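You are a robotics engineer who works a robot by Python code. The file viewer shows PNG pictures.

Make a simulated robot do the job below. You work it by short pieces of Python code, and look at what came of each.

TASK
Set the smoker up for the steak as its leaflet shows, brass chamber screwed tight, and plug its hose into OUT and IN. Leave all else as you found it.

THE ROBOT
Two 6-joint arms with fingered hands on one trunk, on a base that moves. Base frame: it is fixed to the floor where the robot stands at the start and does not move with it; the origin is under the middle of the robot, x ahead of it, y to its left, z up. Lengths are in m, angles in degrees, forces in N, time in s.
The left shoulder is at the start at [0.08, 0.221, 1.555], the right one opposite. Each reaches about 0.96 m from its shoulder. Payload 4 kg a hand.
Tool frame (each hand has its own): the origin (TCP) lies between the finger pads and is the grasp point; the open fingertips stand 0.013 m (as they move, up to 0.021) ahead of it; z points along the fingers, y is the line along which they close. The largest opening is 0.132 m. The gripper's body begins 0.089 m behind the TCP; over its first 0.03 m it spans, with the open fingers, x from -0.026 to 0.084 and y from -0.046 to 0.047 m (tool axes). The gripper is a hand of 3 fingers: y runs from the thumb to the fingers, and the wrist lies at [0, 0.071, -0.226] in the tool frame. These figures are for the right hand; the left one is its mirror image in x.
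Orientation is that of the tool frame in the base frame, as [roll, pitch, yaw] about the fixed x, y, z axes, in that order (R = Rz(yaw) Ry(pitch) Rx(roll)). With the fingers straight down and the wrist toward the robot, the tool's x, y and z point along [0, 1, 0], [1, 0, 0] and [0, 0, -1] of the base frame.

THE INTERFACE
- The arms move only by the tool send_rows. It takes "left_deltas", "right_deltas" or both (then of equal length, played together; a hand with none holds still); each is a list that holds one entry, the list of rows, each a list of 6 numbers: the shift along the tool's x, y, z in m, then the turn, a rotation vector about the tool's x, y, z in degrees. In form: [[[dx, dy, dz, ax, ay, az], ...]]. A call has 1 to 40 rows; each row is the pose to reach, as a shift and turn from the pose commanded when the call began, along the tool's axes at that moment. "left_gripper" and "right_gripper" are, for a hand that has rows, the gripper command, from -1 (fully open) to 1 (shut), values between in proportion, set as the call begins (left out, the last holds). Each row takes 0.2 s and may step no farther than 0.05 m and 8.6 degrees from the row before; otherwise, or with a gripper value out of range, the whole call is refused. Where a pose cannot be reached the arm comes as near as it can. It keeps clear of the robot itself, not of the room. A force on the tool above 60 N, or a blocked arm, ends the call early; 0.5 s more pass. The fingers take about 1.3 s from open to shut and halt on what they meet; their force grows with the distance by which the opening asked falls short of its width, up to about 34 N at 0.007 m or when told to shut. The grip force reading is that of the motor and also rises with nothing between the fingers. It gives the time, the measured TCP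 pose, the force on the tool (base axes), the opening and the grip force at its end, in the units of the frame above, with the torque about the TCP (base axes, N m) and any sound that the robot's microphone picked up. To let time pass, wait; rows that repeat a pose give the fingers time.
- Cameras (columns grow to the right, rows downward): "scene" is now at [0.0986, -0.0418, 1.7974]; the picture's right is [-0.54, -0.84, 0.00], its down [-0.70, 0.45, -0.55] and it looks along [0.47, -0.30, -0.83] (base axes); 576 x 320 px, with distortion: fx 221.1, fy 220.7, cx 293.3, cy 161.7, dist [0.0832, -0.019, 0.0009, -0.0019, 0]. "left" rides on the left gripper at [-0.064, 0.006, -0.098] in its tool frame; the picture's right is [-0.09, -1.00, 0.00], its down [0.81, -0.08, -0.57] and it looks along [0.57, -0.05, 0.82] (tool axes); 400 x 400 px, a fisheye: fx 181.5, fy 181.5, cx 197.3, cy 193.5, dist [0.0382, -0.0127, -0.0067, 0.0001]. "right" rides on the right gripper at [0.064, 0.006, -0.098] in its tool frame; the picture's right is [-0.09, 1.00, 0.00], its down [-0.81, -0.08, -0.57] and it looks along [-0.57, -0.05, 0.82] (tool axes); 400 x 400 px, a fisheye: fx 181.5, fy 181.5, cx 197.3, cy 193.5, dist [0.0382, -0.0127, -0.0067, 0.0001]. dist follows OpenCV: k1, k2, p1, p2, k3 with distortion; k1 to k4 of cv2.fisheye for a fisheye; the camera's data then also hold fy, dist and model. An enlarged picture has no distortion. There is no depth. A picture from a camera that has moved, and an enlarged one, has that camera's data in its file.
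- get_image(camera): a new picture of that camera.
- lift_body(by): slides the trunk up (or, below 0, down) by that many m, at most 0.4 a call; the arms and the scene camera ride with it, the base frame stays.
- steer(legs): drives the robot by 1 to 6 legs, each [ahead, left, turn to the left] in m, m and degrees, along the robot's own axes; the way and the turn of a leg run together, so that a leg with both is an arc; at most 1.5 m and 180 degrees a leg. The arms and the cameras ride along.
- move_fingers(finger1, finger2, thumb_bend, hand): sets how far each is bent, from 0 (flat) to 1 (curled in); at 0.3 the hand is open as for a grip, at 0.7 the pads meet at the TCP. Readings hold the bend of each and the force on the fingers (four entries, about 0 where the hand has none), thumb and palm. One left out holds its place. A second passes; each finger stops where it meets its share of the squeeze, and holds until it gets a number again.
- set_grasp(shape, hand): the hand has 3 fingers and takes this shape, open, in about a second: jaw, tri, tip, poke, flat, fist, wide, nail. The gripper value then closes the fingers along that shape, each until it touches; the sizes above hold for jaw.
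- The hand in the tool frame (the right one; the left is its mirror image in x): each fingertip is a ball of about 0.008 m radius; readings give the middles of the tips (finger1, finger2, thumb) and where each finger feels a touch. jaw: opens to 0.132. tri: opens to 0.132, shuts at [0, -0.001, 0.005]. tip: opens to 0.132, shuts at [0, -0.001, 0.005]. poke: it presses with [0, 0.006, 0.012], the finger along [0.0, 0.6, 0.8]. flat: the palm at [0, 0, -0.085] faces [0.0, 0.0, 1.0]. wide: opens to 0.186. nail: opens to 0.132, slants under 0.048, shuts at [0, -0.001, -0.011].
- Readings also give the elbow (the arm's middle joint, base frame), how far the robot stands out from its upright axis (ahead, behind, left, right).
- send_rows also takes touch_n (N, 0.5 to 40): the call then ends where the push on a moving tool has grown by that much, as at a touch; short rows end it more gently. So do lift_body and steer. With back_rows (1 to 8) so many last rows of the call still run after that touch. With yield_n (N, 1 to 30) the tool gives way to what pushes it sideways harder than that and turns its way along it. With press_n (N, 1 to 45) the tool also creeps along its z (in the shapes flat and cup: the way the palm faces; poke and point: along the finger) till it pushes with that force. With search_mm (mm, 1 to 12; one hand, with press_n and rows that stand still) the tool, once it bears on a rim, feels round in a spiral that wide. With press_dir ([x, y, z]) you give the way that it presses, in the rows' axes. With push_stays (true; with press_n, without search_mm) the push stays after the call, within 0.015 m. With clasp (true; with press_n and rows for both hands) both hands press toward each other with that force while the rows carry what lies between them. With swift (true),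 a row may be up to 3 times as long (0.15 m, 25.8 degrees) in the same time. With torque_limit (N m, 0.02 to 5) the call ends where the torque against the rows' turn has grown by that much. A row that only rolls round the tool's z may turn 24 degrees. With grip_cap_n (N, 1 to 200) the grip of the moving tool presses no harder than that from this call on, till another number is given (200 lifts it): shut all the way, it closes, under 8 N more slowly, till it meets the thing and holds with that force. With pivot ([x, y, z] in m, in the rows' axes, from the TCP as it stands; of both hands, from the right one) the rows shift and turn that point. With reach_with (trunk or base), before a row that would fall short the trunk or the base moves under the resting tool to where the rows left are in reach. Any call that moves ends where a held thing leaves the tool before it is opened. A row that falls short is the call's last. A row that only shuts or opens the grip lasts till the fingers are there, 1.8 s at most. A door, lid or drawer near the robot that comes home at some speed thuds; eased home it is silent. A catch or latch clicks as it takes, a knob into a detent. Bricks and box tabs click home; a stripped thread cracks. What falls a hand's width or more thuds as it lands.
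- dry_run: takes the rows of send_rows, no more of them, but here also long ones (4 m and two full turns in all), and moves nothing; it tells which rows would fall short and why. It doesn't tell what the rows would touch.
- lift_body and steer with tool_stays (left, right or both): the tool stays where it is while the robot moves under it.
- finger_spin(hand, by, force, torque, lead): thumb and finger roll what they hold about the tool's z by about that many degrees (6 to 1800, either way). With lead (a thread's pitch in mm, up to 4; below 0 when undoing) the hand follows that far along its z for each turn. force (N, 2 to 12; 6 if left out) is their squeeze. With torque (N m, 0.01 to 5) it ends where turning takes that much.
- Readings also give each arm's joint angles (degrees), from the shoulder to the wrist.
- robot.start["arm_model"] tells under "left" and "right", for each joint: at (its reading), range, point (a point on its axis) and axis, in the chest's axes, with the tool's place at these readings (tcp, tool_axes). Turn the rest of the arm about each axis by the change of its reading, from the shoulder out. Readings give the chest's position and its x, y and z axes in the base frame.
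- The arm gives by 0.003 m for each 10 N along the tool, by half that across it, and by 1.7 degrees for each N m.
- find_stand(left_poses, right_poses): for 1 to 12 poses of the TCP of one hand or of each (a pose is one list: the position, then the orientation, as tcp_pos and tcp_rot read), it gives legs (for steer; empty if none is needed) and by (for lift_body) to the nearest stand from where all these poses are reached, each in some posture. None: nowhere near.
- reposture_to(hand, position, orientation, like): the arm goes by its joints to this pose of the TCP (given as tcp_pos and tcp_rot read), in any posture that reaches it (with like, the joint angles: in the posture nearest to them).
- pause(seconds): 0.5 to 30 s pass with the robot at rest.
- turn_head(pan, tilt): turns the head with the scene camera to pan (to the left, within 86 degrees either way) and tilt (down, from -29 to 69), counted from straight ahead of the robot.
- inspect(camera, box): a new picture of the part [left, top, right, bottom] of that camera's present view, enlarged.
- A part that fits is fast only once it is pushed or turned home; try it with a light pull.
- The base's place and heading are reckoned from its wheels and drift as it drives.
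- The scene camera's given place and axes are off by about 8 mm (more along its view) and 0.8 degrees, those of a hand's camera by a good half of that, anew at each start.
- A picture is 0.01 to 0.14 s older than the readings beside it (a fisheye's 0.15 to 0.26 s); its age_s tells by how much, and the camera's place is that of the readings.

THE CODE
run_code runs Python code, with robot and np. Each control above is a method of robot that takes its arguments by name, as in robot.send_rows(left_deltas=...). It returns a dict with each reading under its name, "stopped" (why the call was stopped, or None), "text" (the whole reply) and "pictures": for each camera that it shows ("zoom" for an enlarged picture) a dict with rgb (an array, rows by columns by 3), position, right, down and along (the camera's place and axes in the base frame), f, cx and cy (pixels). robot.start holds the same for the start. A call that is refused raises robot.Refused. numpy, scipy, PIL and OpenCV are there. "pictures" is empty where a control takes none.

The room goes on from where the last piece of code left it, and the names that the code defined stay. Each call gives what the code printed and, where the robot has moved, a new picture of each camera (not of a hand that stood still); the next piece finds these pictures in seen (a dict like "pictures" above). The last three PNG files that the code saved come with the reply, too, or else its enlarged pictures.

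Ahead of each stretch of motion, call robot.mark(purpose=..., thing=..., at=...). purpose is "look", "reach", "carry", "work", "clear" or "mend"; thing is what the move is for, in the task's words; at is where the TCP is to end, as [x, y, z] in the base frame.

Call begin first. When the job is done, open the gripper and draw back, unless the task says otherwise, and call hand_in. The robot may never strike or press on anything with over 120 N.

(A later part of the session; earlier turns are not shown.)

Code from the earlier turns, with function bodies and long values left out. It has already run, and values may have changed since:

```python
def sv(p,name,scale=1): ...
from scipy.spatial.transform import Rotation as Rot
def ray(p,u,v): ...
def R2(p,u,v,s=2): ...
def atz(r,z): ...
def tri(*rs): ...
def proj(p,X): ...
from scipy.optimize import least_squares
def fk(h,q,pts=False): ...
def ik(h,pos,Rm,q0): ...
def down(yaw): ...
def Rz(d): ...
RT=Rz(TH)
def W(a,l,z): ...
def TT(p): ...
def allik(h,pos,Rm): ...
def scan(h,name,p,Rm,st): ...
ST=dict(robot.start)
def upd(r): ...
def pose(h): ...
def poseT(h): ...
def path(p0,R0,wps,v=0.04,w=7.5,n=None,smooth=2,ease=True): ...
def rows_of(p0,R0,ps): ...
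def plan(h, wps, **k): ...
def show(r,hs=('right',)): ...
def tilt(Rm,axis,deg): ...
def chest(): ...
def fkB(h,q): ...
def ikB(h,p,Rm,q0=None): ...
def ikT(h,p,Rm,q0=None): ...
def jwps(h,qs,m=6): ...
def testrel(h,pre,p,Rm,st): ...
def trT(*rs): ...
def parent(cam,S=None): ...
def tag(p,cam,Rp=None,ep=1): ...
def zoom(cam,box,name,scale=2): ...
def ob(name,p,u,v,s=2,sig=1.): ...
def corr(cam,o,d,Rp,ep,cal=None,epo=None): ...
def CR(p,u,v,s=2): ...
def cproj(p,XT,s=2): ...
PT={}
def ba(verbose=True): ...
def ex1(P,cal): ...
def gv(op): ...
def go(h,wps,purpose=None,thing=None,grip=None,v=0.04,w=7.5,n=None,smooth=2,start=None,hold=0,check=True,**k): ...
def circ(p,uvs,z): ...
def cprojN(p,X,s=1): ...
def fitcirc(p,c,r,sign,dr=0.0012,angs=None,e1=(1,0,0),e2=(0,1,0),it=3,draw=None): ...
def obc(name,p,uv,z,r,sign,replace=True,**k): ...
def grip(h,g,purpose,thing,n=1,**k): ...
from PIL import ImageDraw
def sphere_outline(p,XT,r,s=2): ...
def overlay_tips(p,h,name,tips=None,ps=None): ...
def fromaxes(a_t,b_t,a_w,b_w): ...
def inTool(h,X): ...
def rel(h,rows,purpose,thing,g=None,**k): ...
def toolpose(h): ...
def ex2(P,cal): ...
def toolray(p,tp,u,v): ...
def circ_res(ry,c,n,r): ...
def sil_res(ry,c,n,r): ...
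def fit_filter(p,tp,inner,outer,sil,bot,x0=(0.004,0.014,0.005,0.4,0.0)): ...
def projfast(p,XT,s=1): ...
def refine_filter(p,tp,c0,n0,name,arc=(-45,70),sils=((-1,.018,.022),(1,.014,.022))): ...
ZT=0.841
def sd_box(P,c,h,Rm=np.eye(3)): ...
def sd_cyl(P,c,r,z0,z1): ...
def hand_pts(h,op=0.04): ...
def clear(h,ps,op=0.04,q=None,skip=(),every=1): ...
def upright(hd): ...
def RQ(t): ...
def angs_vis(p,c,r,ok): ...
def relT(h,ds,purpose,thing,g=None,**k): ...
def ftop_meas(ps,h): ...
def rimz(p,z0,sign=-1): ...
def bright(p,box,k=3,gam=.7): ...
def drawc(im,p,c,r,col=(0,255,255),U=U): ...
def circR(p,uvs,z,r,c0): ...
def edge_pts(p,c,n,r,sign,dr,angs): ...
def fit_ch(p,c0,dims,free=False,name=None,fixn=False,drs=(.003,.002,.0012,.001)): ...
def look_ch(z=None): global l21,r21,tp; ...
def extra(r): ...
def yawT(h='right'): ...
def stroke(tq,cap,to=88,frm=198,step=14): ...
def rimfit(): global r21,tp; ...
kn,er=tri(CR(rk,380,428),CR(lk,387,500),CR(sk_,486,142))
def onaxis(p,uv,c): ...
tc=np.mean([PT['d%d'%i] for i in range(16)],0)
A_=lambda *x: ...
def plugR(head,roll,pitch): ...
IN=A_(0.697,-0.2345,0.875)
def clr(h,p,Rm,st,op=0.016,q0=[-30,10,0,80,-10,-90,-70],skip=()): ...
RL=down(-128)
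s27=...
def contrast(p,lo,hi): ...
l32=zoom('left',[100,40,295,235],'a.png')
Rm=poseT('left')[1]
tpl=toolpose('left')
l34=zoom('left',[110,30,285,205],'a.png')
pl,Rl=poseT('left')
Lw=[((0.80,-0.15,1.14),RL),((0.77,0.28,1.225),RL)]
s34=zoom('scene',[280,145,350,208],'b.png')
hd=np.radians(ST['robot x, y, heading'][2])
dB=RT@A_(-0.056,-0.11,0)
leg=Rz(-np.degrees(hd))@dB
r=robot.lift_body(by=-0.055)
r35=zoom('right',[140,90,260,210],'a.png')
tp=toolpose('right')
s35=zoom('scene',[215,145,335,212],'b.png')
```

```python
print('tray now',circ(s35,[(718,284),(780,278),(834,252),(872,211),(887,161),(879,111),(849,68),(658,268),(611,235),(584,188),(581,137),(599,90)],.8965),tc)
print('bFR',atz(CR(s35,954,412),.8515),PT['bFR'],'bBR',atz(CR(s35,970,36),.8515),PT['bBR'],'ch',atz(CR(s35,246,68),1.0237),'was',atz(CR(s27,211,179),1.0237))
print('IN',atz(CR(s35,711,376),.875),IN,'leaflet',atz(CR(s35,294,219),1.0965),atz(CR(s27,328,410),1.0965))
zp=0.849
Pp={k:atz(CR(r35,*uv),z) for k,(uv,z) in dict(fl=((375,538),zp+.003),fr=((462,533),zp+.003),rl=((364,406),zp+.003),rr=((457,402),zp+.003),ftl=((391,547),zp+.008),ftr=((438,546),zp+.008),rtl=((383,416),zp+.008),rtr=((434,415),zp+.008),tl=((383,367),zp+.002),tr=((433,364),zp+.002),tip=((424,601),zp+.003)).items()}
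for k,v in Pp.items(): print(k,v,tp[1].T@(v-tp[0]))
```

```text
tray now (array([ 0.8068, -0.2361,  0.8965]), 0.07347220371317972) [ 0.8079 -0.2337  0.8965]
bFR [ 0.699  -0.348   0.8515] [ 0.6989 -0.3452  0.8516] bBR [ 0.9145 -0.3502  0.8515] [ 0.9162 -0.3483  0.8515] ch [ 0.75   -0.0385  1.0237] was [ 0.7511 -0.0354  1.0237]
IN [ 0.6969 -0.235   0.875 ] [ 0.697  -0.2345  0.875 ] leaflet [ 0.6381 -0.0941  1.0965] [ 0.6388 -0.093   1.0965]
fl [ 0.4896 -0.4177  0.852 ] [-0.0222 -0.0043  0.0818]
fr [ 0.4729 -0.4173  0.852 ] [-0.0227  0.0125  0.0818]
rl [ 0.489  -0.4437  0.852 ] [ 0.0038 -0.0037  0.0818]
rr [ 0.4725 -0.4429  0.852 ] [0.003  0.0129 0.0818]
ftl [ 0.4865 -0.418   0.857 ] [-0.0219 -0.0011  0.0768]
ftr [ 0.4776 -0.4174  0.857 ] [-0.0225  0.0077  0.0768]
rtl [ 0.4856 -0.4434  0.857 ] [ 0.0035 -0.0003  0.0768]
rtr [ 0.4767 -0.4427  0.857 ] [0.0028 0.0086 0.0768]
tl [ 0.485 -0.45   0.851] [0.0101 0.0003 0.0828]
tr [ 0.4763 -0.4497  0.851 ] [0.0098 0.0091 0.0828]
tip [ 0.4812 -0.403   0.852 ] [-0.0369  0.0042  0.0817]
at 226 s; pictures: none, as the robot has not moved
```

```python
p0,R0=poseT('right'); off=p0-tp[0]
Rg=plugR(90.5,0,5); front=(Pp['fl']+Pp['fr'])/2; axp=Rz(90.5)@A_(1,0,0)
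ball2=np.r_[front[:2],ZT+0.0102]-axp*0.0083
pg=ball2-Rg@A_(-0.012,-0.001,0.005)+off; print(pg)
r=go('right',[(pg+[0,0,0.009],Rg)],'reach','hose plug for OUT',grip=gv(0.038),v=.03)
r36=zoom('right',[150,130,250,230],'a.png');tp=toolpose('right');overlay_tips(r36,'right','a.png',ps=tp)
```

```text
[ 0.4784 -0.4369  0.8559]
stopped: None t 227.5 []
right T [ 0.4786 -0.4358  0.8637] y [-1.     -0.0071  0.0017] z [-0.0023  0.0837 -0.9965] F [0.2651 0.5828 1.1   ] M [ 0.0145  0.0243 -0.01  ] open 0.0363 grip 0.0 q [-17.5, -31.1, 0.0, 115.3, -10.4, -45.1, -156.3]
663.3059048514992 311.8437426386249
667.683052281883 538.4865952195634
92.06604887820532 484.79668254794404
at 227 s; pictures: scene, right, a.png
```

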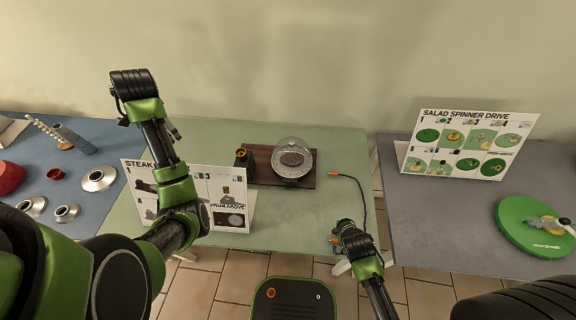

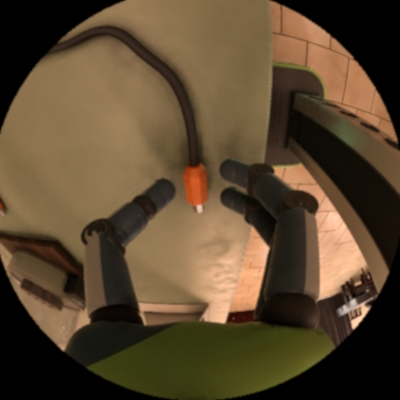

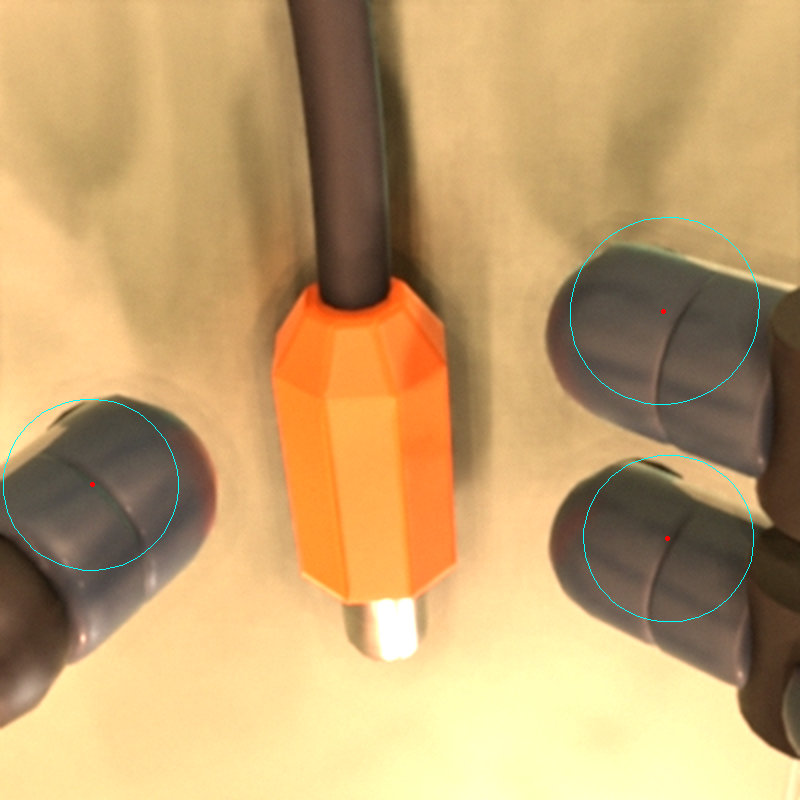

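```python
for z in(.855,.857,.859):
    Q=[atz(CR(r36,*uv),z) for uv in[(344,603),(410,597),(327,399),(396,396)]]
    print(z,np.linalg.norm(Q[0]-Q[1]),np.linalg.norm(Q[2]-Q[3]),np.linalg.norm(Q[0]-Q[2]),(Q[0]+Q[1])/2,(Q[2]+Q[3])/2)
print(tri(CR(r36,377,600),CR(r35,414,546)),tri(CR(r36,361,397),CR(r35,408,415)))
print('ball2',tp[0]+tp[1]@A_(-.012,0,.005),'ball1',tp[0]+tp[1]@A_(.012,0,.005))
```

```text
0.855 0.006944213575938635 0.006385027641873957 0.026010358992644023 [ 0.4823 -0.4149  0.855 ] [ 0.4815 -0.4407  0.855 ]
0.857 0.006810335544333564 0.006261930199220438 0.025508903266204138 [ 0.4822 -0.4168  0.857 ] [ 0.4813 -0.4421  0.857 ]
0.859 0.006676457512728491 0.00613883275656686 0.02500744753976414 [ 0.482  -0.4187  0.859 ] [ 0.4812 -0.4434  0.859 ]
(array([ 0.482 , -0.419 ,  0.8593]), [0.0, 0.0]) (array([ 0.4812, -0.4442,  0.86  ]), [0.0, 0.0])
ball2 [ 0.4799 -0.4245  0.8596] ball1 [ 0.4801 -0.4484  0.8576]
at 227 s; pictures: none, as the robot has not moved
```

```python
zs_=[.003,.005]+list(np.arange(.006,.0131,.001))
ds=[(.0006,-.001,-z) for z in zs_]; ds.append((.0006,-.001,-zs_[-1]+.0012))
r=relT('right',ds,'reach','hose plug for OUT',touch_n=2.5,back_rows=1);extra(r)
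r=grip('right',1,'reach','hose plug for OUT',n=4,grip_cap_n=24);print(r.get('right_touch'))
r37=zoom('right',[150,140,250,240],'a.png')
```

```text
stopped: None t 230.2 []
right T [ 0.4796 -0.4375  0.8571] y [-1.     -0.0071  0.0017] z [-0.0023  0.0837 -0.9965] F [0.7756 0.1962 0.3   ] M [-0.0218  0.0048 -0.04  ] open 0.0371 grip 0.0 q [-17.0, -30.7, 0.0, 113.9, -10.2, -44.1, -156.7]
[[0.0118, 0.0265, 0.0056], [-0.0118, 0.0268, 0.0065], [0.0, -0.0283, 0.004]] [0.0, 0.0, 0.0, 0.0, 0.0, 0.0] None
['t: 230.2', "right joints allow a turn about the tool's z of: [110.0, 0.0]", 'a touch in row 8; it went on from row 11']
stopped: None t 232.2 []
right T [ 0.4797 -0.4374  0.8572] y [-1.     -0.0071  0.0017] z [-0.0023  0.0837 -0.9965] F [-0.1927 -0.4614 -0.3   ] M [ 0.0072  0.0121 -0.02  ] open 0.0101 grip 23.7 q [-17.1, -30.7, 0.0, 113.9, -10.2, -44.1, -156.7]
[[0.0118, 0.012, 0.005], [-0.0116, 0.0134, 0.0059], [0.0001, -0.0133, 0.0035]] [9.8, 13.3, 0.0, 0.0, 24.3, 0.0]
[[0.0091, 0.0061, 0.0054], [-0.0112, 0.008, 0.0059], [-0.0006, -0.0066, 0.0033]]
at 232 s; pictures: scene, right, a.png
```

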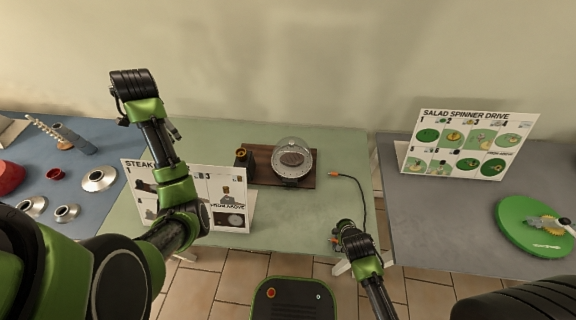

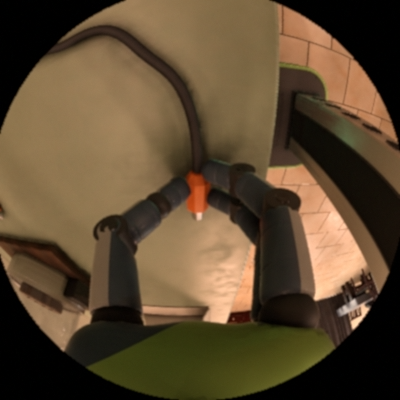

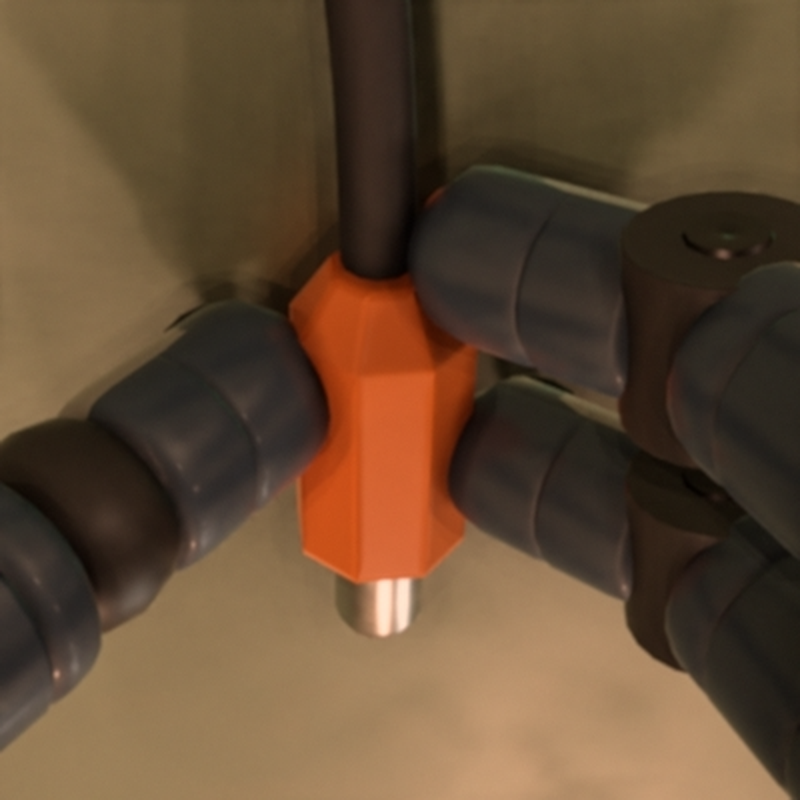

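```python
def fit_plug(p,tp,front,rear,x0=(-.019,0,.005,0,0,0),tip=None):
    """front/rear: {vertex index: uv}; vertices at angle (k-1.5)*45 deg from the top (k=0 left..3 right in the picture)"""
    def V(x,k,s):
        Rm=Rot.from_rotvec(x[3:6]).as_matrix(); a=np.radians((k-1.5)*45)
        return x[:3]+Rm@A_(s,x[6]*np.sin(a),-x[6]*np.cos(a))
    O=[(k,0,toolray(p,tp,*uv)) for k,uv in front.items()]+[(k,1,toolray(p,tp,*uv)) for k,uv in rear.items()]
    def f(x):
        r=[np.cross(V(x,k,s*x[7])-o,d) for k,s,(o,d) in O]
        return np.r_[np.ravel(r),(x[6]-.009)*5,(x[7]-.0254)*1]*1e4
    s=least_squares(f,[*x0,.009,.0254],x_scale=[.001]*3+[.03]*3+[.001]*2);x=s.x
    ax=-Rot.from_rotvec(x[3:6]).as_matrix()[:,0]; print('plug front',x[:3],'axis',ax,'roll',np.degrees(x[3]),x[6:],'res',np.abs(s.fun).max()); return x[:3],ax
tp=toolpose('right')
pf_t,pa_t=fit_plug(r37,tp,{0:(303,550),1:(360,583),2:(423,577),3:(465,533)},{1:(360,375),2:(433,371),3:(476,347)})
OUT=A_(0.7085,-0.036,0.911); IN=A_(0.696,-0.236,0.875)
p0,R0=poseT('right'); Ro=plugR(0,62,5); pre=OUT-[.0135+.009,0,0]-Ro@pf_t
wps=[(p0+[0.005,0.01,0.04],plugR(88,0,5)),((0.54,-0.33,0.915),plugR(66,3,5)),((0.62,-0.22,0.925),plugR(36,25,5)),((0.662,-0.12,0.92),plugR(12,52,5)),(pre+[-.002,-.03,.002],plugR(2,61,5)),(pre,Ro)]
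ps=path(p0,R0,wps,v=.03,w=6.5);print(len(ps),pre);clear('right',ps,every=2,op=.012)
print(robot.dry_run(right_deltas=[rows_of(p0,R0,ps)])['text'])
```

```text
plug front [-0.0241 -0.0025  0.0134] axis [-0.9921 -0.1081  0.0632] roll 7.695115589549786 [0.009  0.0253] res 6.599365087720174
23 [ 0.6608 -0.0448  0.9185]
0 [ 0.482 -0.434  0.873] [ -18  -30  116  -11  -47 -155] 0.0 {'table': (0.018, 0)}
2 [ 0.498 -0.404  0.901] [ -26  -26  119  -20  -58 -139] 0.0 {'table': (0.046, 0)}
4 [ 0.524 -0.359  0.91 ] [ -34  -18  115  -28  -70 -123] 0.0 {}
6 [ 0.549 -0.318  0.916] [ -37   -9  109  -29  -80 -113] 0.0 {}
8 [ 0.574 -0.284  0.919] [ -36   -1  102  -25  -87 -107] 0.0 {}
10 [ 0.598 -0.25   0.922] [-34   6  94 -20 -91 -99] 0.0 {}
12 [ 0.62  -0.216  0.924] [-33  12  87 -14 -93 -91] 0.0 {}
14 [ 0.635 -0.184  0.923] [-32  15  81  -6 -91 -83] 0.0 {'tray': (0.044, 10), 'dome': (0.039, 12), 'inbox': (0.041, 10)}
16 [ 0.648 -0.153  0.922] [-31  17  75   2 -87 -76] 0.0 {'tray': (0.038, 10), 'dome': (0.029, 15), 'inbox': (0.029, 10)}
18 [ 0.659 -0.12   0.92 ] [-31  19  70  10 -81 -69] 0.0 {'tray': (0.038, 12), 'dome': (0.025, 15), 'inbox': (0.027, 10)}
20 [ 0.66  -0.082  0.92 ] [-33  18  67  15 -73 -60] 0.0 {'leaflet': (0.048, 19), 'table': (0.048, 10), 'tower': (0.031, 5), 'tray': (0.047, 12), 'dome': (0.041, 21), 'inbox': (0.048, 12)}
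22 [ 0.661 -0.045  0.918] [-36  20  63  16 -68 -54] 0.0 {'leaflet': (0.011, 19), 'table': (0.043, 10), 'tower': (0.027, 6), 'rib': (0.014, 0), 'board': (0.049, 10)}
every row is in reach
right fingertips at the last pose, as now bent (base frame): [[0.621, -0.192, 0.928], [0.644, -0.198, 0.93], [0.629, -0.209, 0.908]]
at 232 s; pictures: scene
```

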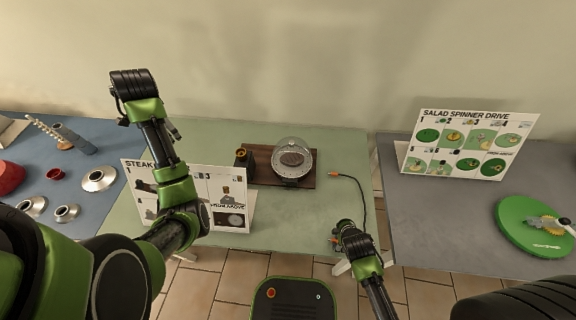

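```python
def fit_plug(p,tp,front,rear,z0=0.0056,tipuv=None,name=None):
    def V(x,k,s,r=None):
        Rm=Rot.from_rotvec(x[3:6]).as_matrix(); a=np.radians((k-1.5)*45); r=x[6] if r is None else r
        return x[:3]+Rm@A_(s,r*np.sin(a),-r*np.cos(a))
    O=[(k,0,toolray(p,tp,*uv)) for k,uv in front.items()]+[(k,1,toolray(p,tp,*uv)) for k,uv in rear.items()]
    def f(x):
        r=[np.cross(V(x,k,s*x[7])-o,d) for k,s,(o,d) in O]
        return np.r_[np.ravel(r),(x[6]-.0087)*.1,(x[7]-.025)*.1,(V(x,0,.019,0)[2]-z0)*.3]*1e4
    s=least_squares(f,[-.019,0,.005,0,0,0,.009,.0254],x_scale=[.001]*3+[.03]*3+[.001]*2);x=s.x
    ax=-Rot.from_rotvec(x[3:6]).as_matrix()[:,0]; print('plug front',x[:3],'axis',ax,'roll',np.degrees(x[3]),x[6:],'res',np.abs(s.fun).max())
    if name:
        im=bright(p,None,1.3,1);dr=ImageDraw.Draw(im)
        P=lambda L:[tuple(q) for q in projfast(p,tp[0]+np.array(L)@tp[1].T,2)]
        for s_ in(0,x[7]): dr.line(P([V(x,k,s_) for k in range(9)]),fill=(0,255,255))
        dr.line(P([V(x,k,-.0135,.0045) for k in np.arange(0,8.1,.25)]),fill=(0,255,0)); dr.line(P([V(x,k,.032,.005) for k in np.arange(0,8.1,.25)]),fill=(0,255,0))
        im.save(name)
    return x[:3],ax
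r37b=zoom('right',[168,160,228,225],'b.png');bright(r37b,None,1.5,1).save('b.png')
pf_t,pa_t=fit_plug(r37,tp,{0:(303,550),1:(360,583),2:(423,577),3:(465,533)},{1:(360,375),2:(433,371),3:(476,347)},name='a.png')
```

```text
plug front [-0.0182 -0.0019  0.0059] axis [-0.994  -0.1083  0.0176] roll 8.381987013917298 [0.0085 0.0228] res 5.2678646479005495
at 232 s; pictures: b.png, a.png
```

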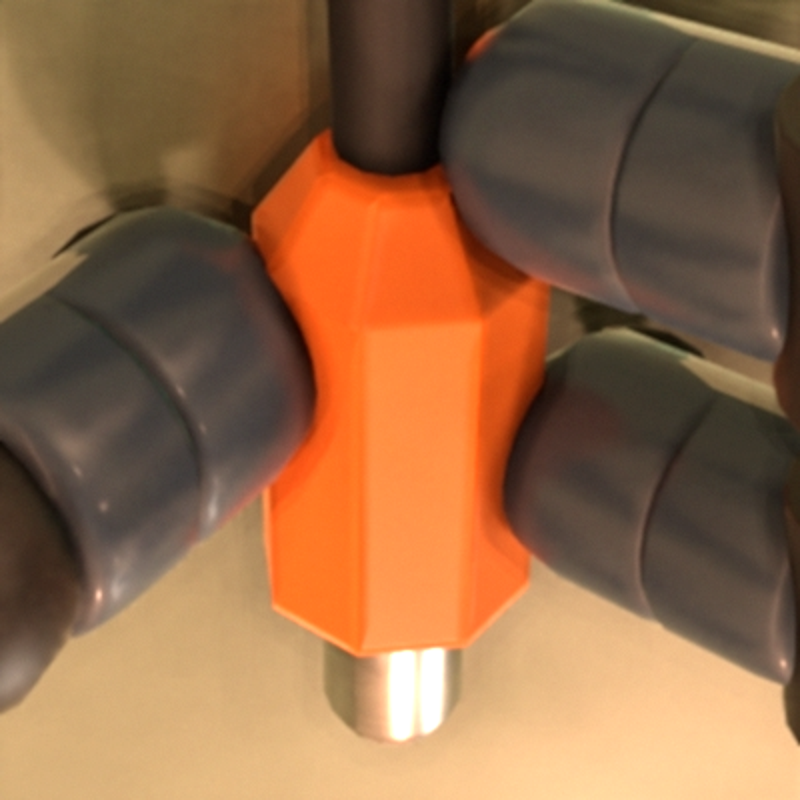

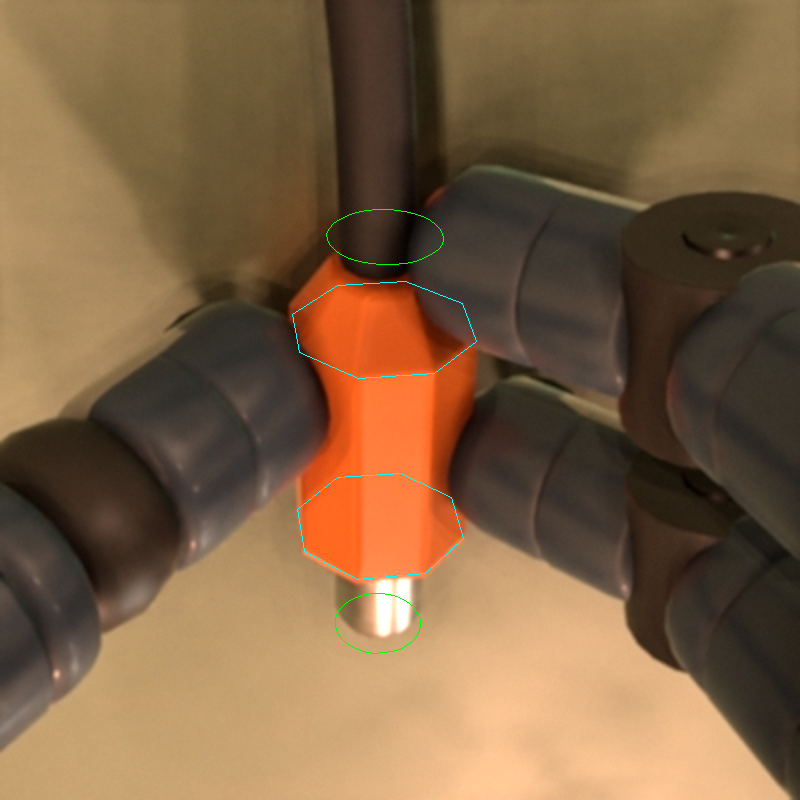

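```python
def fit_plugW(views,x0,dimsP=None,flat=False,name=None,extra_=None):
    """world fit. x: front centre(3), heading, pitch, roll, Rc, L, tipL"""
    def RM(x): return Rot.from_euler('xyz',[x[5],x[4],x[3]]).as_matrix()
    def V(x,k,s,r=None):
        a=np.radians((k-1.5)*45); r=x[6] if r is None else r
        return x[:3]+RM(x)@A_(-s,r*np.sin(a),r*np.cos(a))
    O=[(k,s,CR(p,*uv)) for p,front,rear in views for s,D in((0,front),(1,rear)) for k,uv in D.items()]
    def f(x):
        r=list(np.ravel([np.cross(V(x,k,s*x[7])-o,d) for k,s,(o,d) in O]))
        if flat: r+=[x[4]*.1,(x[2]-0.850)*5]
        if dimsP is not None: r+=list((x[6:8]-dimsP)*10)
        if extra_: r+=extra_(x,V)
        return np.array(r)*1e4
    s=least_squares(f,[*x0,.009,.0254],x_scale=[.001]*3+[.03]*3+[.001]*2);x=s.x
    print('front',x[:3],'head,pitch,roll',np.degrees(x[3:6]),x[6:],'res',np.abs(s.fun).max())
    if name:
        p=views[0][0];im=bright(p,None,1.3,1);dr=ImageDraw.Draw(im);P=lambda L:[tuple(q) for q in projfast(p,np.array(L),2)]
        for s_ in(0,x[7]): dr.line(P([V(x,k,s_) for k in range(9)]),fill=(0,255,255))
        dr.line(P([V(x,k,-.0135,.0044) for k in np.arange(0,8.1,.25)]),fill=(0,255,0)); dr.line(P([V(x,k,.0315,.005) for k in np.arange(0,8.1,.25)]),fill=(0,255,0))
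        im.save(name)
    return x,RM(x)[:,0]
x,ax=fit_plugW([(r36,{0:(301,574),1:(344,603),2:(410,597),3:(457,562)},{0:(273,375),1:(327,399),2:(396,396),3:(446,366)})],[.482,-.4175,.85,np.pi/2,0,0],flat=True,name='a.png')
dP=x[6:8]
x,ax=fit_plugW([(r37b,{0:(273,606),1:(362,654),2:(461,648),3:(530,581)},{7:(252,214),1:(366,328),2:(478,320),3:(548,287)})],[.482,-.4175,.85,np.pi/2,0,0],dimsP=dP,name='b.png')
pf_t=tp[1].T@(x[:3]-tp[0]);pa_t=tp[1].T@ax;print(pf_t,pa_t)
```

```text
front [ 0.4821 -0.4178  0.85  ] head,pitch,roll [88.653  -0.0058 -0.8947] [0.0087 0.0248] res 2.6115575031572003
front [ 0.4824 -0.4173  0.8501] head,pitch,roll [84.1721  0.2037 -6.6336] [0.0087 0.0248] res 9.356377529874393
[-0.0203 -0.0022  0.0088] [-0.99   -0.1099  0.0883]
at 232 s; pictures: a.png, b.png
```

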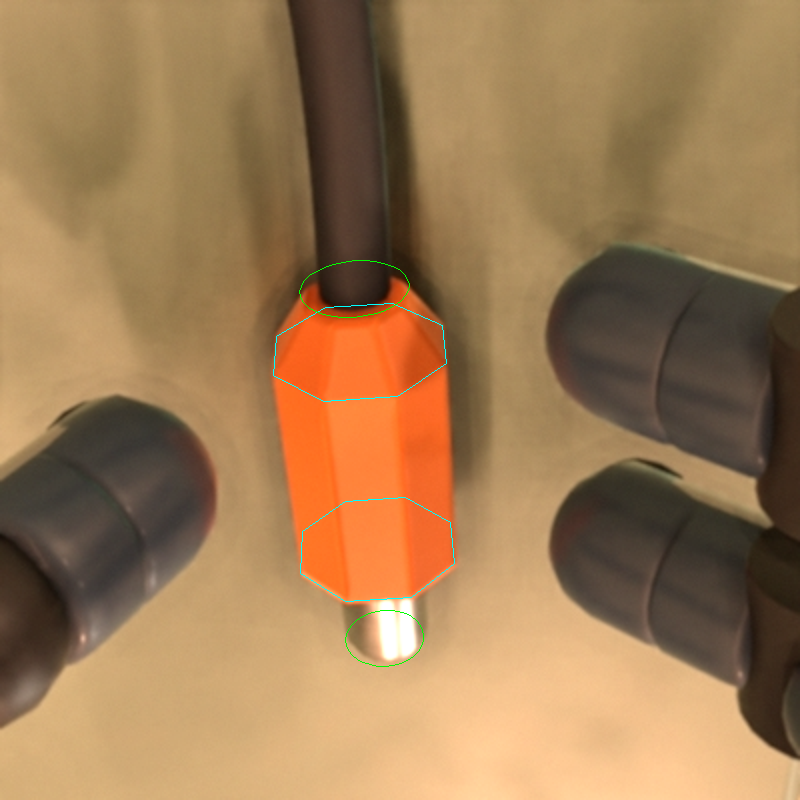

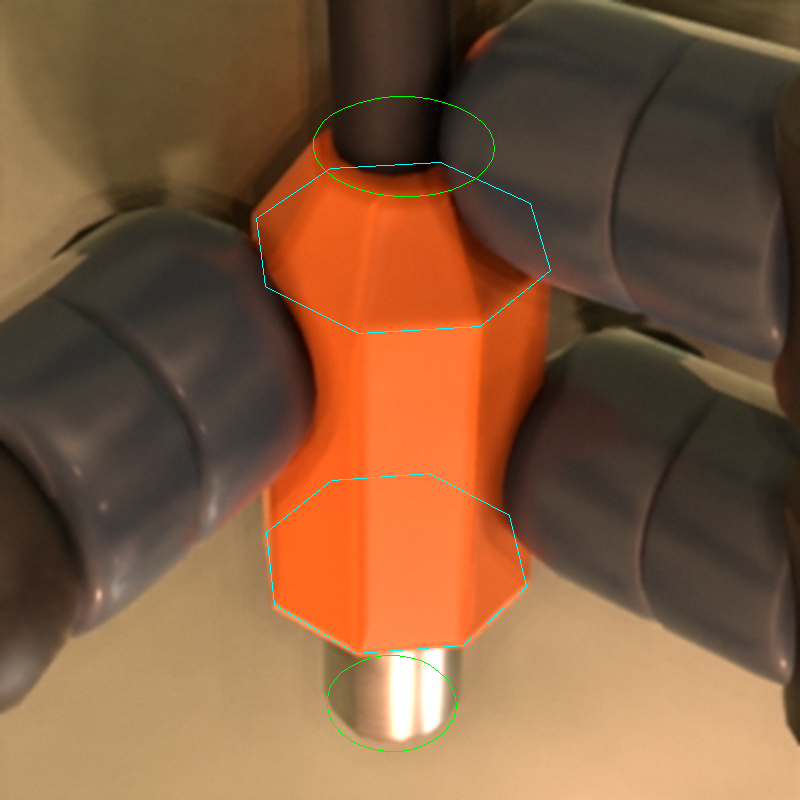

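```python
def plugRR(head,roll,pa):
    zt_=A_(0,0,1)-pa*pa[2];zt_/=np.linalg.norm(zt_)
    return Rz(head)@fromaxes(pa,zt_,A_(1,0,0),A_(0,np.sin(np.radians(roll)),-np.cos(np.radians(roll))))
p0,R0=poseT('right'); Ro=plugRR(0,64,pa_t); pre=OUT-[.0135+.008,0,0]-Ro@pf_t
PR=lambda h_,r_:plugRR(h_,r_,pa_t)
wps=[(p0+[0.005,0.01,0.04],PR(82,0)),((0.54,-0.33,0.915),PR(62,3)),((0.62,-0.22,0.925),PR(34,25)),((0.664,-0.12,0.922),PR(12,52)),(pre+[-.001,-.03,.002],PR(2,63)),(pre,Ro)]
ps=path(p0,R0,wps,v=.028,w=6);print(len(ps),pre);clear('right',ps[12:],every=2,op=.012,q=A_(-33,12,0,87,-14,-93,-91))
clear('right',[(pre+[.0215,0,0],Ro)],op=.012,q=A_(-33,20,0,60,14,-70,-55))
print(robot.dry_run(right_deltas=[rows_of(p0,R0,ps)])['text'])
```

```text
25 [ 0.6659 -0.0423  0.9139]
0 [ 0.611 -0.231  0.924] [-34   8  91 -17 -90 -97] 0.0 {}
2 [ 0.628 -0.201  0.924] [-32  12  85 -10 -89 -90] 0.0 {'tray': (0.047, 10), 'dome': (0.045, 12), 'inbox': (0.046, 10)}
4 [ 0.642 -0.171  0.924] [-31  15  80  -3 -86 -83] 0.0 {'tray': (0.036, 10), 'dome': (0.033, 12), 'inbox': (0.034, 10)}
6 [ 0.655 -0.141  0.923] [-31  17  75   4 -82 -77] 0.0 {'tray': (0.033, 10), 'dome': (0.023, 15), 'inbox': (0.022, 10)}
8 [ 0.664 -0.11   0.921] [-31  18  70  10 -75 -71] 0.0 {'tower': (0.042, 4), 'tray': (0.034, 12), 'dome': (0.023, 15), 'board': (0.048, 10), 'inbox': (0.029, 10)}
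10 [ 0.665 -0.076  0.917] [-33  18  66  15 -67 -64] 0.0 {'leaflet': (0.05, 19), 'table': (0.043, 10), 'tower': (0.027, 4), 'tray': (0.04, 12), 'dome': (0.037, 21), 'rib': (0.045, 4), 'board': (0.041, 10), 'inbox': (0.041, 12)}
12 [ 0.666 -0.042  0.914] [-36  20  61  16 -61 -59] 0.0 {'leaflet': (0.018, 19), 'table': (0.037, 10), 'tower': (0.025, 4), 'dome': (0.046, 21), 'rib': (0.012, 0), 'board': (0.038, 10)}
0 [ 0.687 -0.042  0.914] [-35  24  56  17 -60 -61] 0.0 {'leaflet': (0.03, 19), 'table': (0.037, 10), 'tower': (0.004, 4), 'tray': (0.033, 15), 'chamber': (0.031, 6), 'dome': (0.027, 21), 'rib': (0.023, 0), 'board': (0.028, 10), 'inbox': (0.043, 15)}
every row is in reach
right fingertips at the last pose, as now bent (base frame): [[0.625, -0.191, 0.923], [0.648, -0.197, 0.927], [0.636, -0.208, 0.903]]
at 232 s; pictures: scene
```

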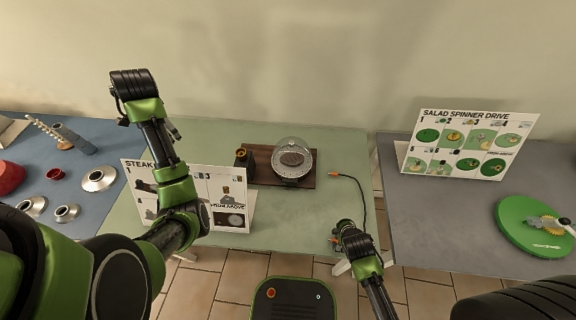

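```python
ps1=path(p0,R0,wps[:3]+[((0.642,-0.17,0.924),PR(23,38))],v=.028,w=6); rows=rows_of(p0,R0,ps1)
robot.mark(purpose='carry',thing='hose plug for OUT',at=W(0.642,-0.17,0.924).tolist())
r=robot.send_rows(right_deltas=[rows],left_deltas=[[[0.]*6]*len(rows)],left_gripper=-1);show(r);print(ST['right_fingertips'],ST['right_finger forces'])
r38=zoom('right',[168,160,228,225],'a.png');tp=toolpose('right')
s38=zoom('scene',[240,150,380,250],'b.png')
```

```text
stopped: None t 236.2 []
right T [ 0.6415 -0.1702  0.9261] y [-0.4097  0.6784  0.6098] z [-0.162   0.6038 -0.7805] F [-0.0257  0.5093 -0.4   ] M [-0.0145 -0.0243  0.    ] open 0.0104 grip 23.8 q [-31.5, 14.9, 0.0, 80.8, -3.0, -88.0, -83.3]
[[0.0118, 0.012, 0.005], [-0.0116, 0.0134, 0.0059], [0.0001, -0.0133, 0.0035]] [9.4, 11.9, 0.0, 0.1, 23.9, 0.0]
at 236 s; pictures: scene, right, left, a.png, b.png
```

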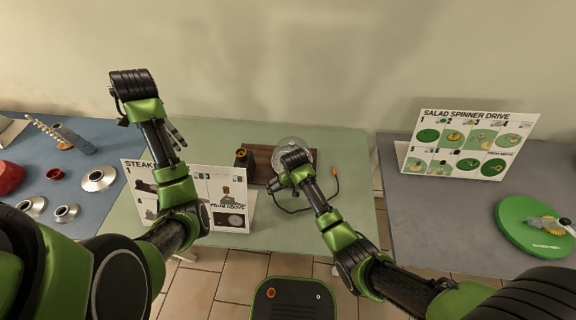

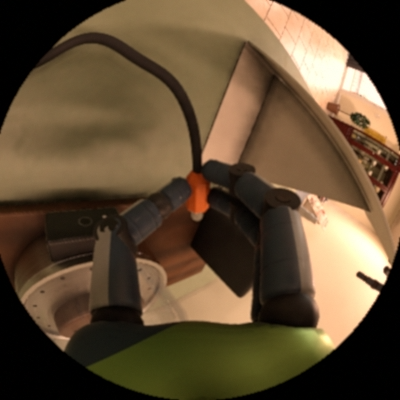

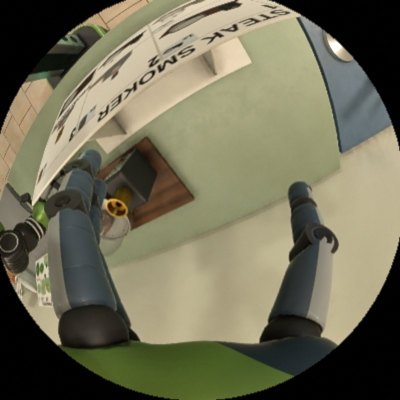

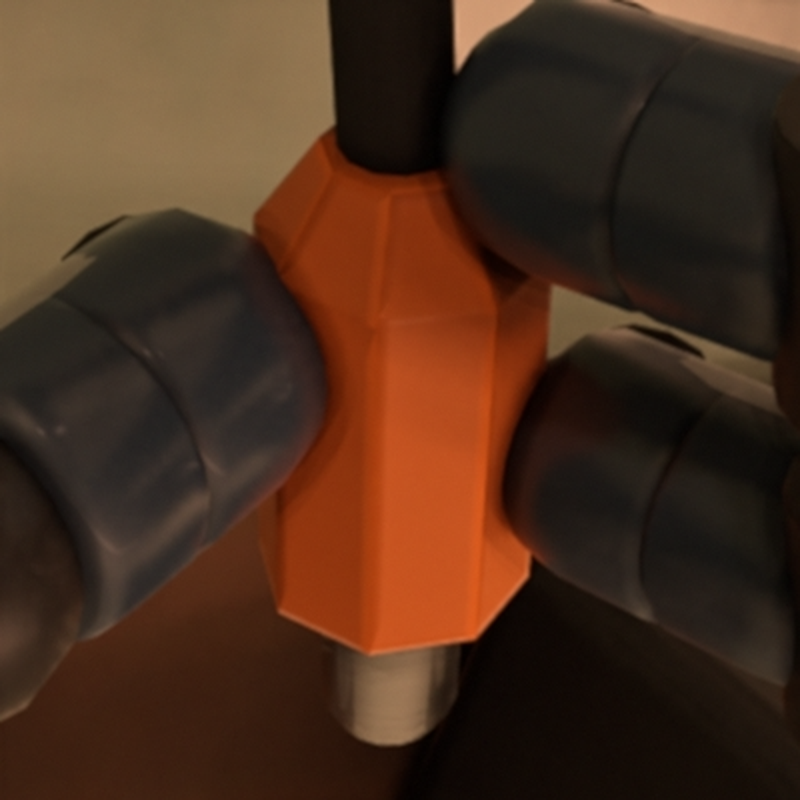

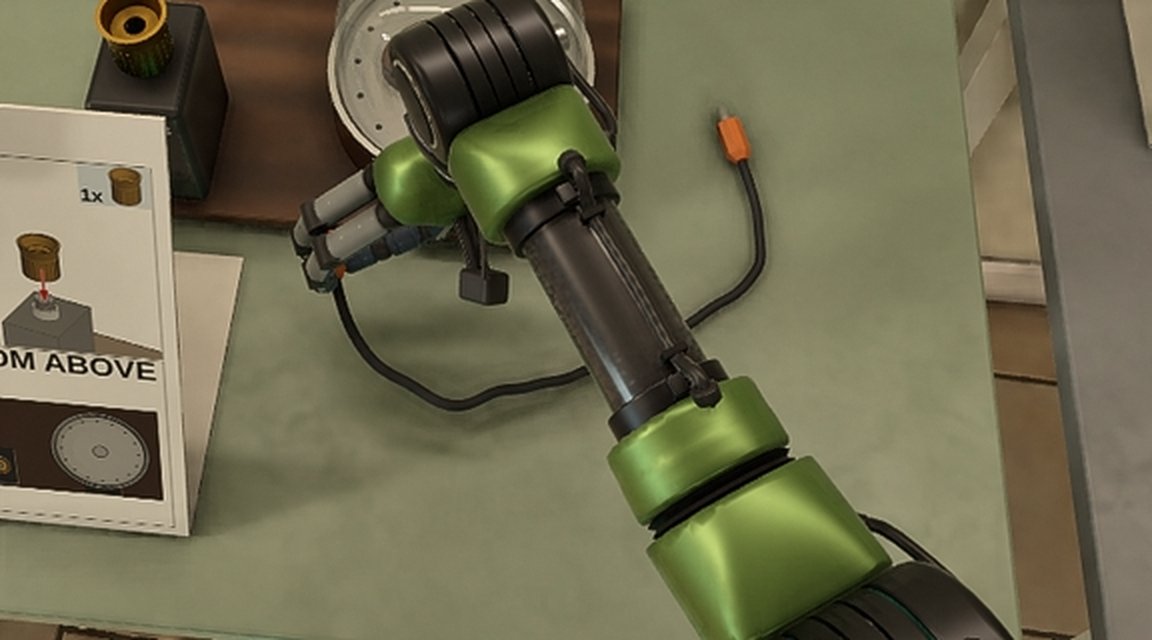

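```python
r=go('right',wps[3:],'carry','hose plug for OUT',v=.024,w=5);print(ST['right_fingertips'],ST['right_finger forces'])
r39=zoom('right',[165,165,240,250],'a.png');tp=toolpose('right');bright(r39,None,2.5,.8).save('a.png')
l39=zoom('left',[88,140,140,192],'b.png')
s39=zoom('scene',[225,140,365,240],'c.png')
```

```text
stopped: stopped in row 10 (right hand): the held thing left the tool; the commanded pose is now the measured one t 238.5 []
right T [ 0.6656 -0.076   0.9144] y [-0.1446  0.4801  0.8652] z [ 0.0403  0.8766 -0.4796] F [ 0.2184 -0.0479 -0.3   ] M [ 0.0171 -0.0266 -0.01  ] open 0.0001 grip 3.3 q [-33.6, 17.1, 0.0, 67.8, 14.7, -67.1, -63.2]
[[0.0116, 0.0055, 0.0052], [-0.0123, 0.0052, 0.0041], [0.0003, -0.0087, 0.0039]] [0.0, 0.0, 0.0, 0.0, 0.1, 0.0]
at 239 s; pictures: scene, right, a.png, b.png, c.png
```

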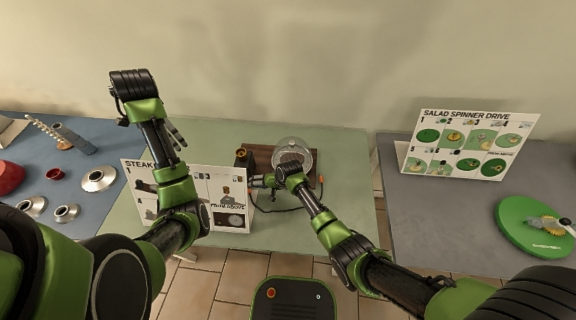

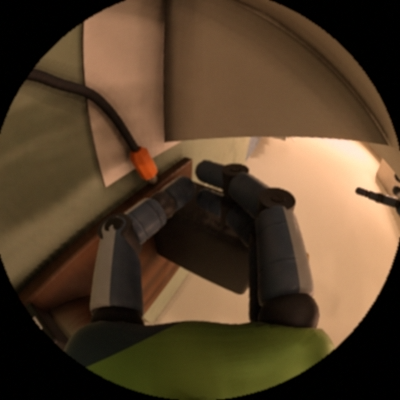

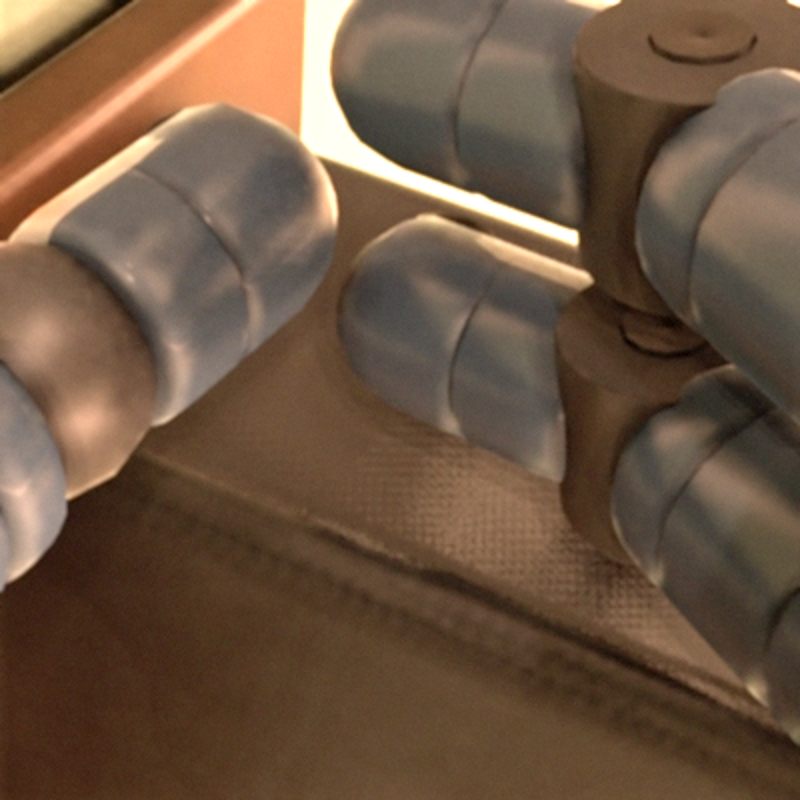

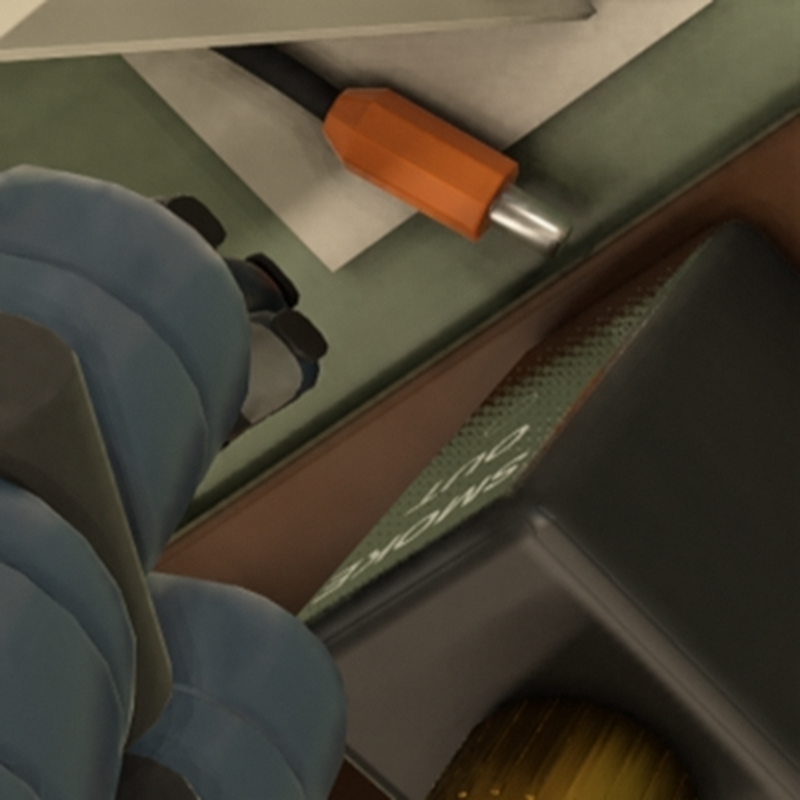

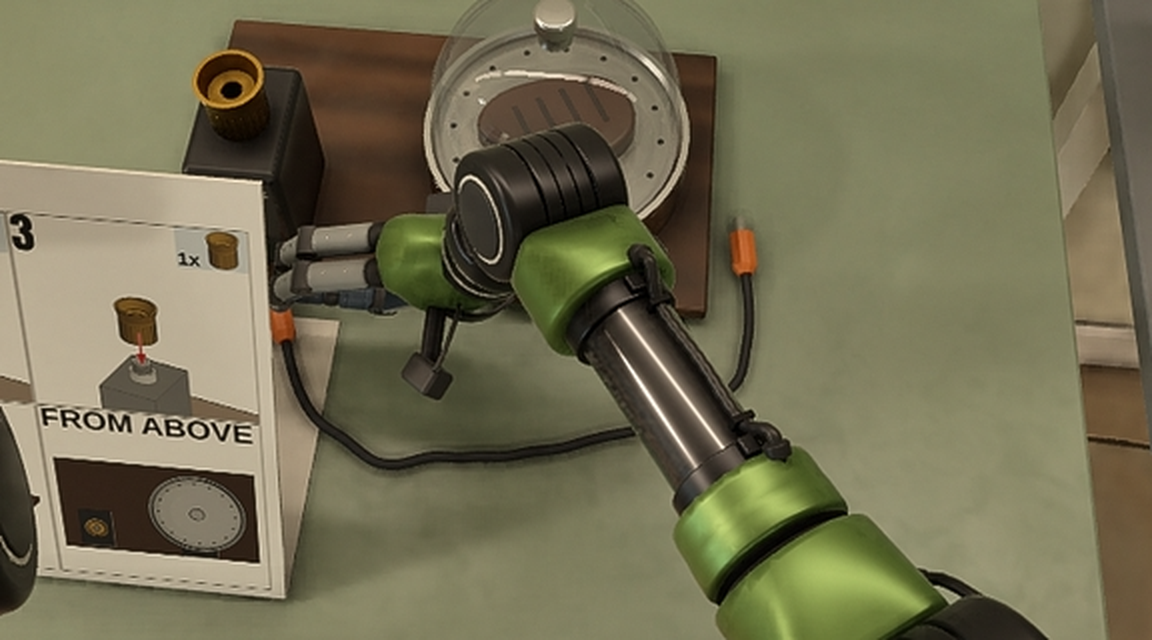

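```python
p0,R0=poseT('right')
wps=[((0.652,-0.10,0.945),plugR(0,58,5))]
clear('right',path(p0,R0,wps),op=.05)
r=go('right',wps,'mend','hose plug for OUT',grip=gv(0.05),v=.02)
r40=zoom('right',[135,140,265,300],'a.png');tp=toolpose('right');bright(r40,None,3,.8).save('a.png')
r40b=zoom('right',[60,90,260,290],'b.png');bright(r40b,None,2,.8).save('b.png')
l40=zoom('left',[88,135,158,225],'c.png')
```

```text
0 [ 0.661 -0.084  0.925] [-33  16  71  14 -71 -61] 0.0 {'leaflet': (0.036, 2), 'table': (0.035, 10), 'tower': (0.032, 5), 'tray': (0.048, 12), 'dome': (0.044, 15), 'rib': (0.044, 0), 'board': (0.038, 10), 'inbox': (0.045, 10)}
1 [ 0.657 -0.092  0.935] [-33  15  75  14 -75 -57] 0.0 {'leaflet': (0.029, 2), 'table': (0.046, 10), 'tower': (0.035, 4), 'inbox': (0.044, 10)}
2 [ 0.652 -0.1    0.945] [-33  13  79  13 -80 -54] 0.0 {'leaflet': (0.022, 2), 'tower': (0.04, 4), 'inbox': (0.048, 10)}
stopped: None t 240.1 []
right T [ 0.6509 -0.1001  0.9456] y [-0.002   0.5314  0.8471] z [ 0.0855  0.8441 -0.5293] F [-0.0712 -0.5338  0.    ] M [ 0.0218 -0.0048 -0.03  ] open 0.0485 grip 0.1 q [-33.1, 13.0, 0.0, 80.1, 12.8, -80.1, -53.9]
at 240 s; pictures: scene, right, a.png, b.png, c.png
```

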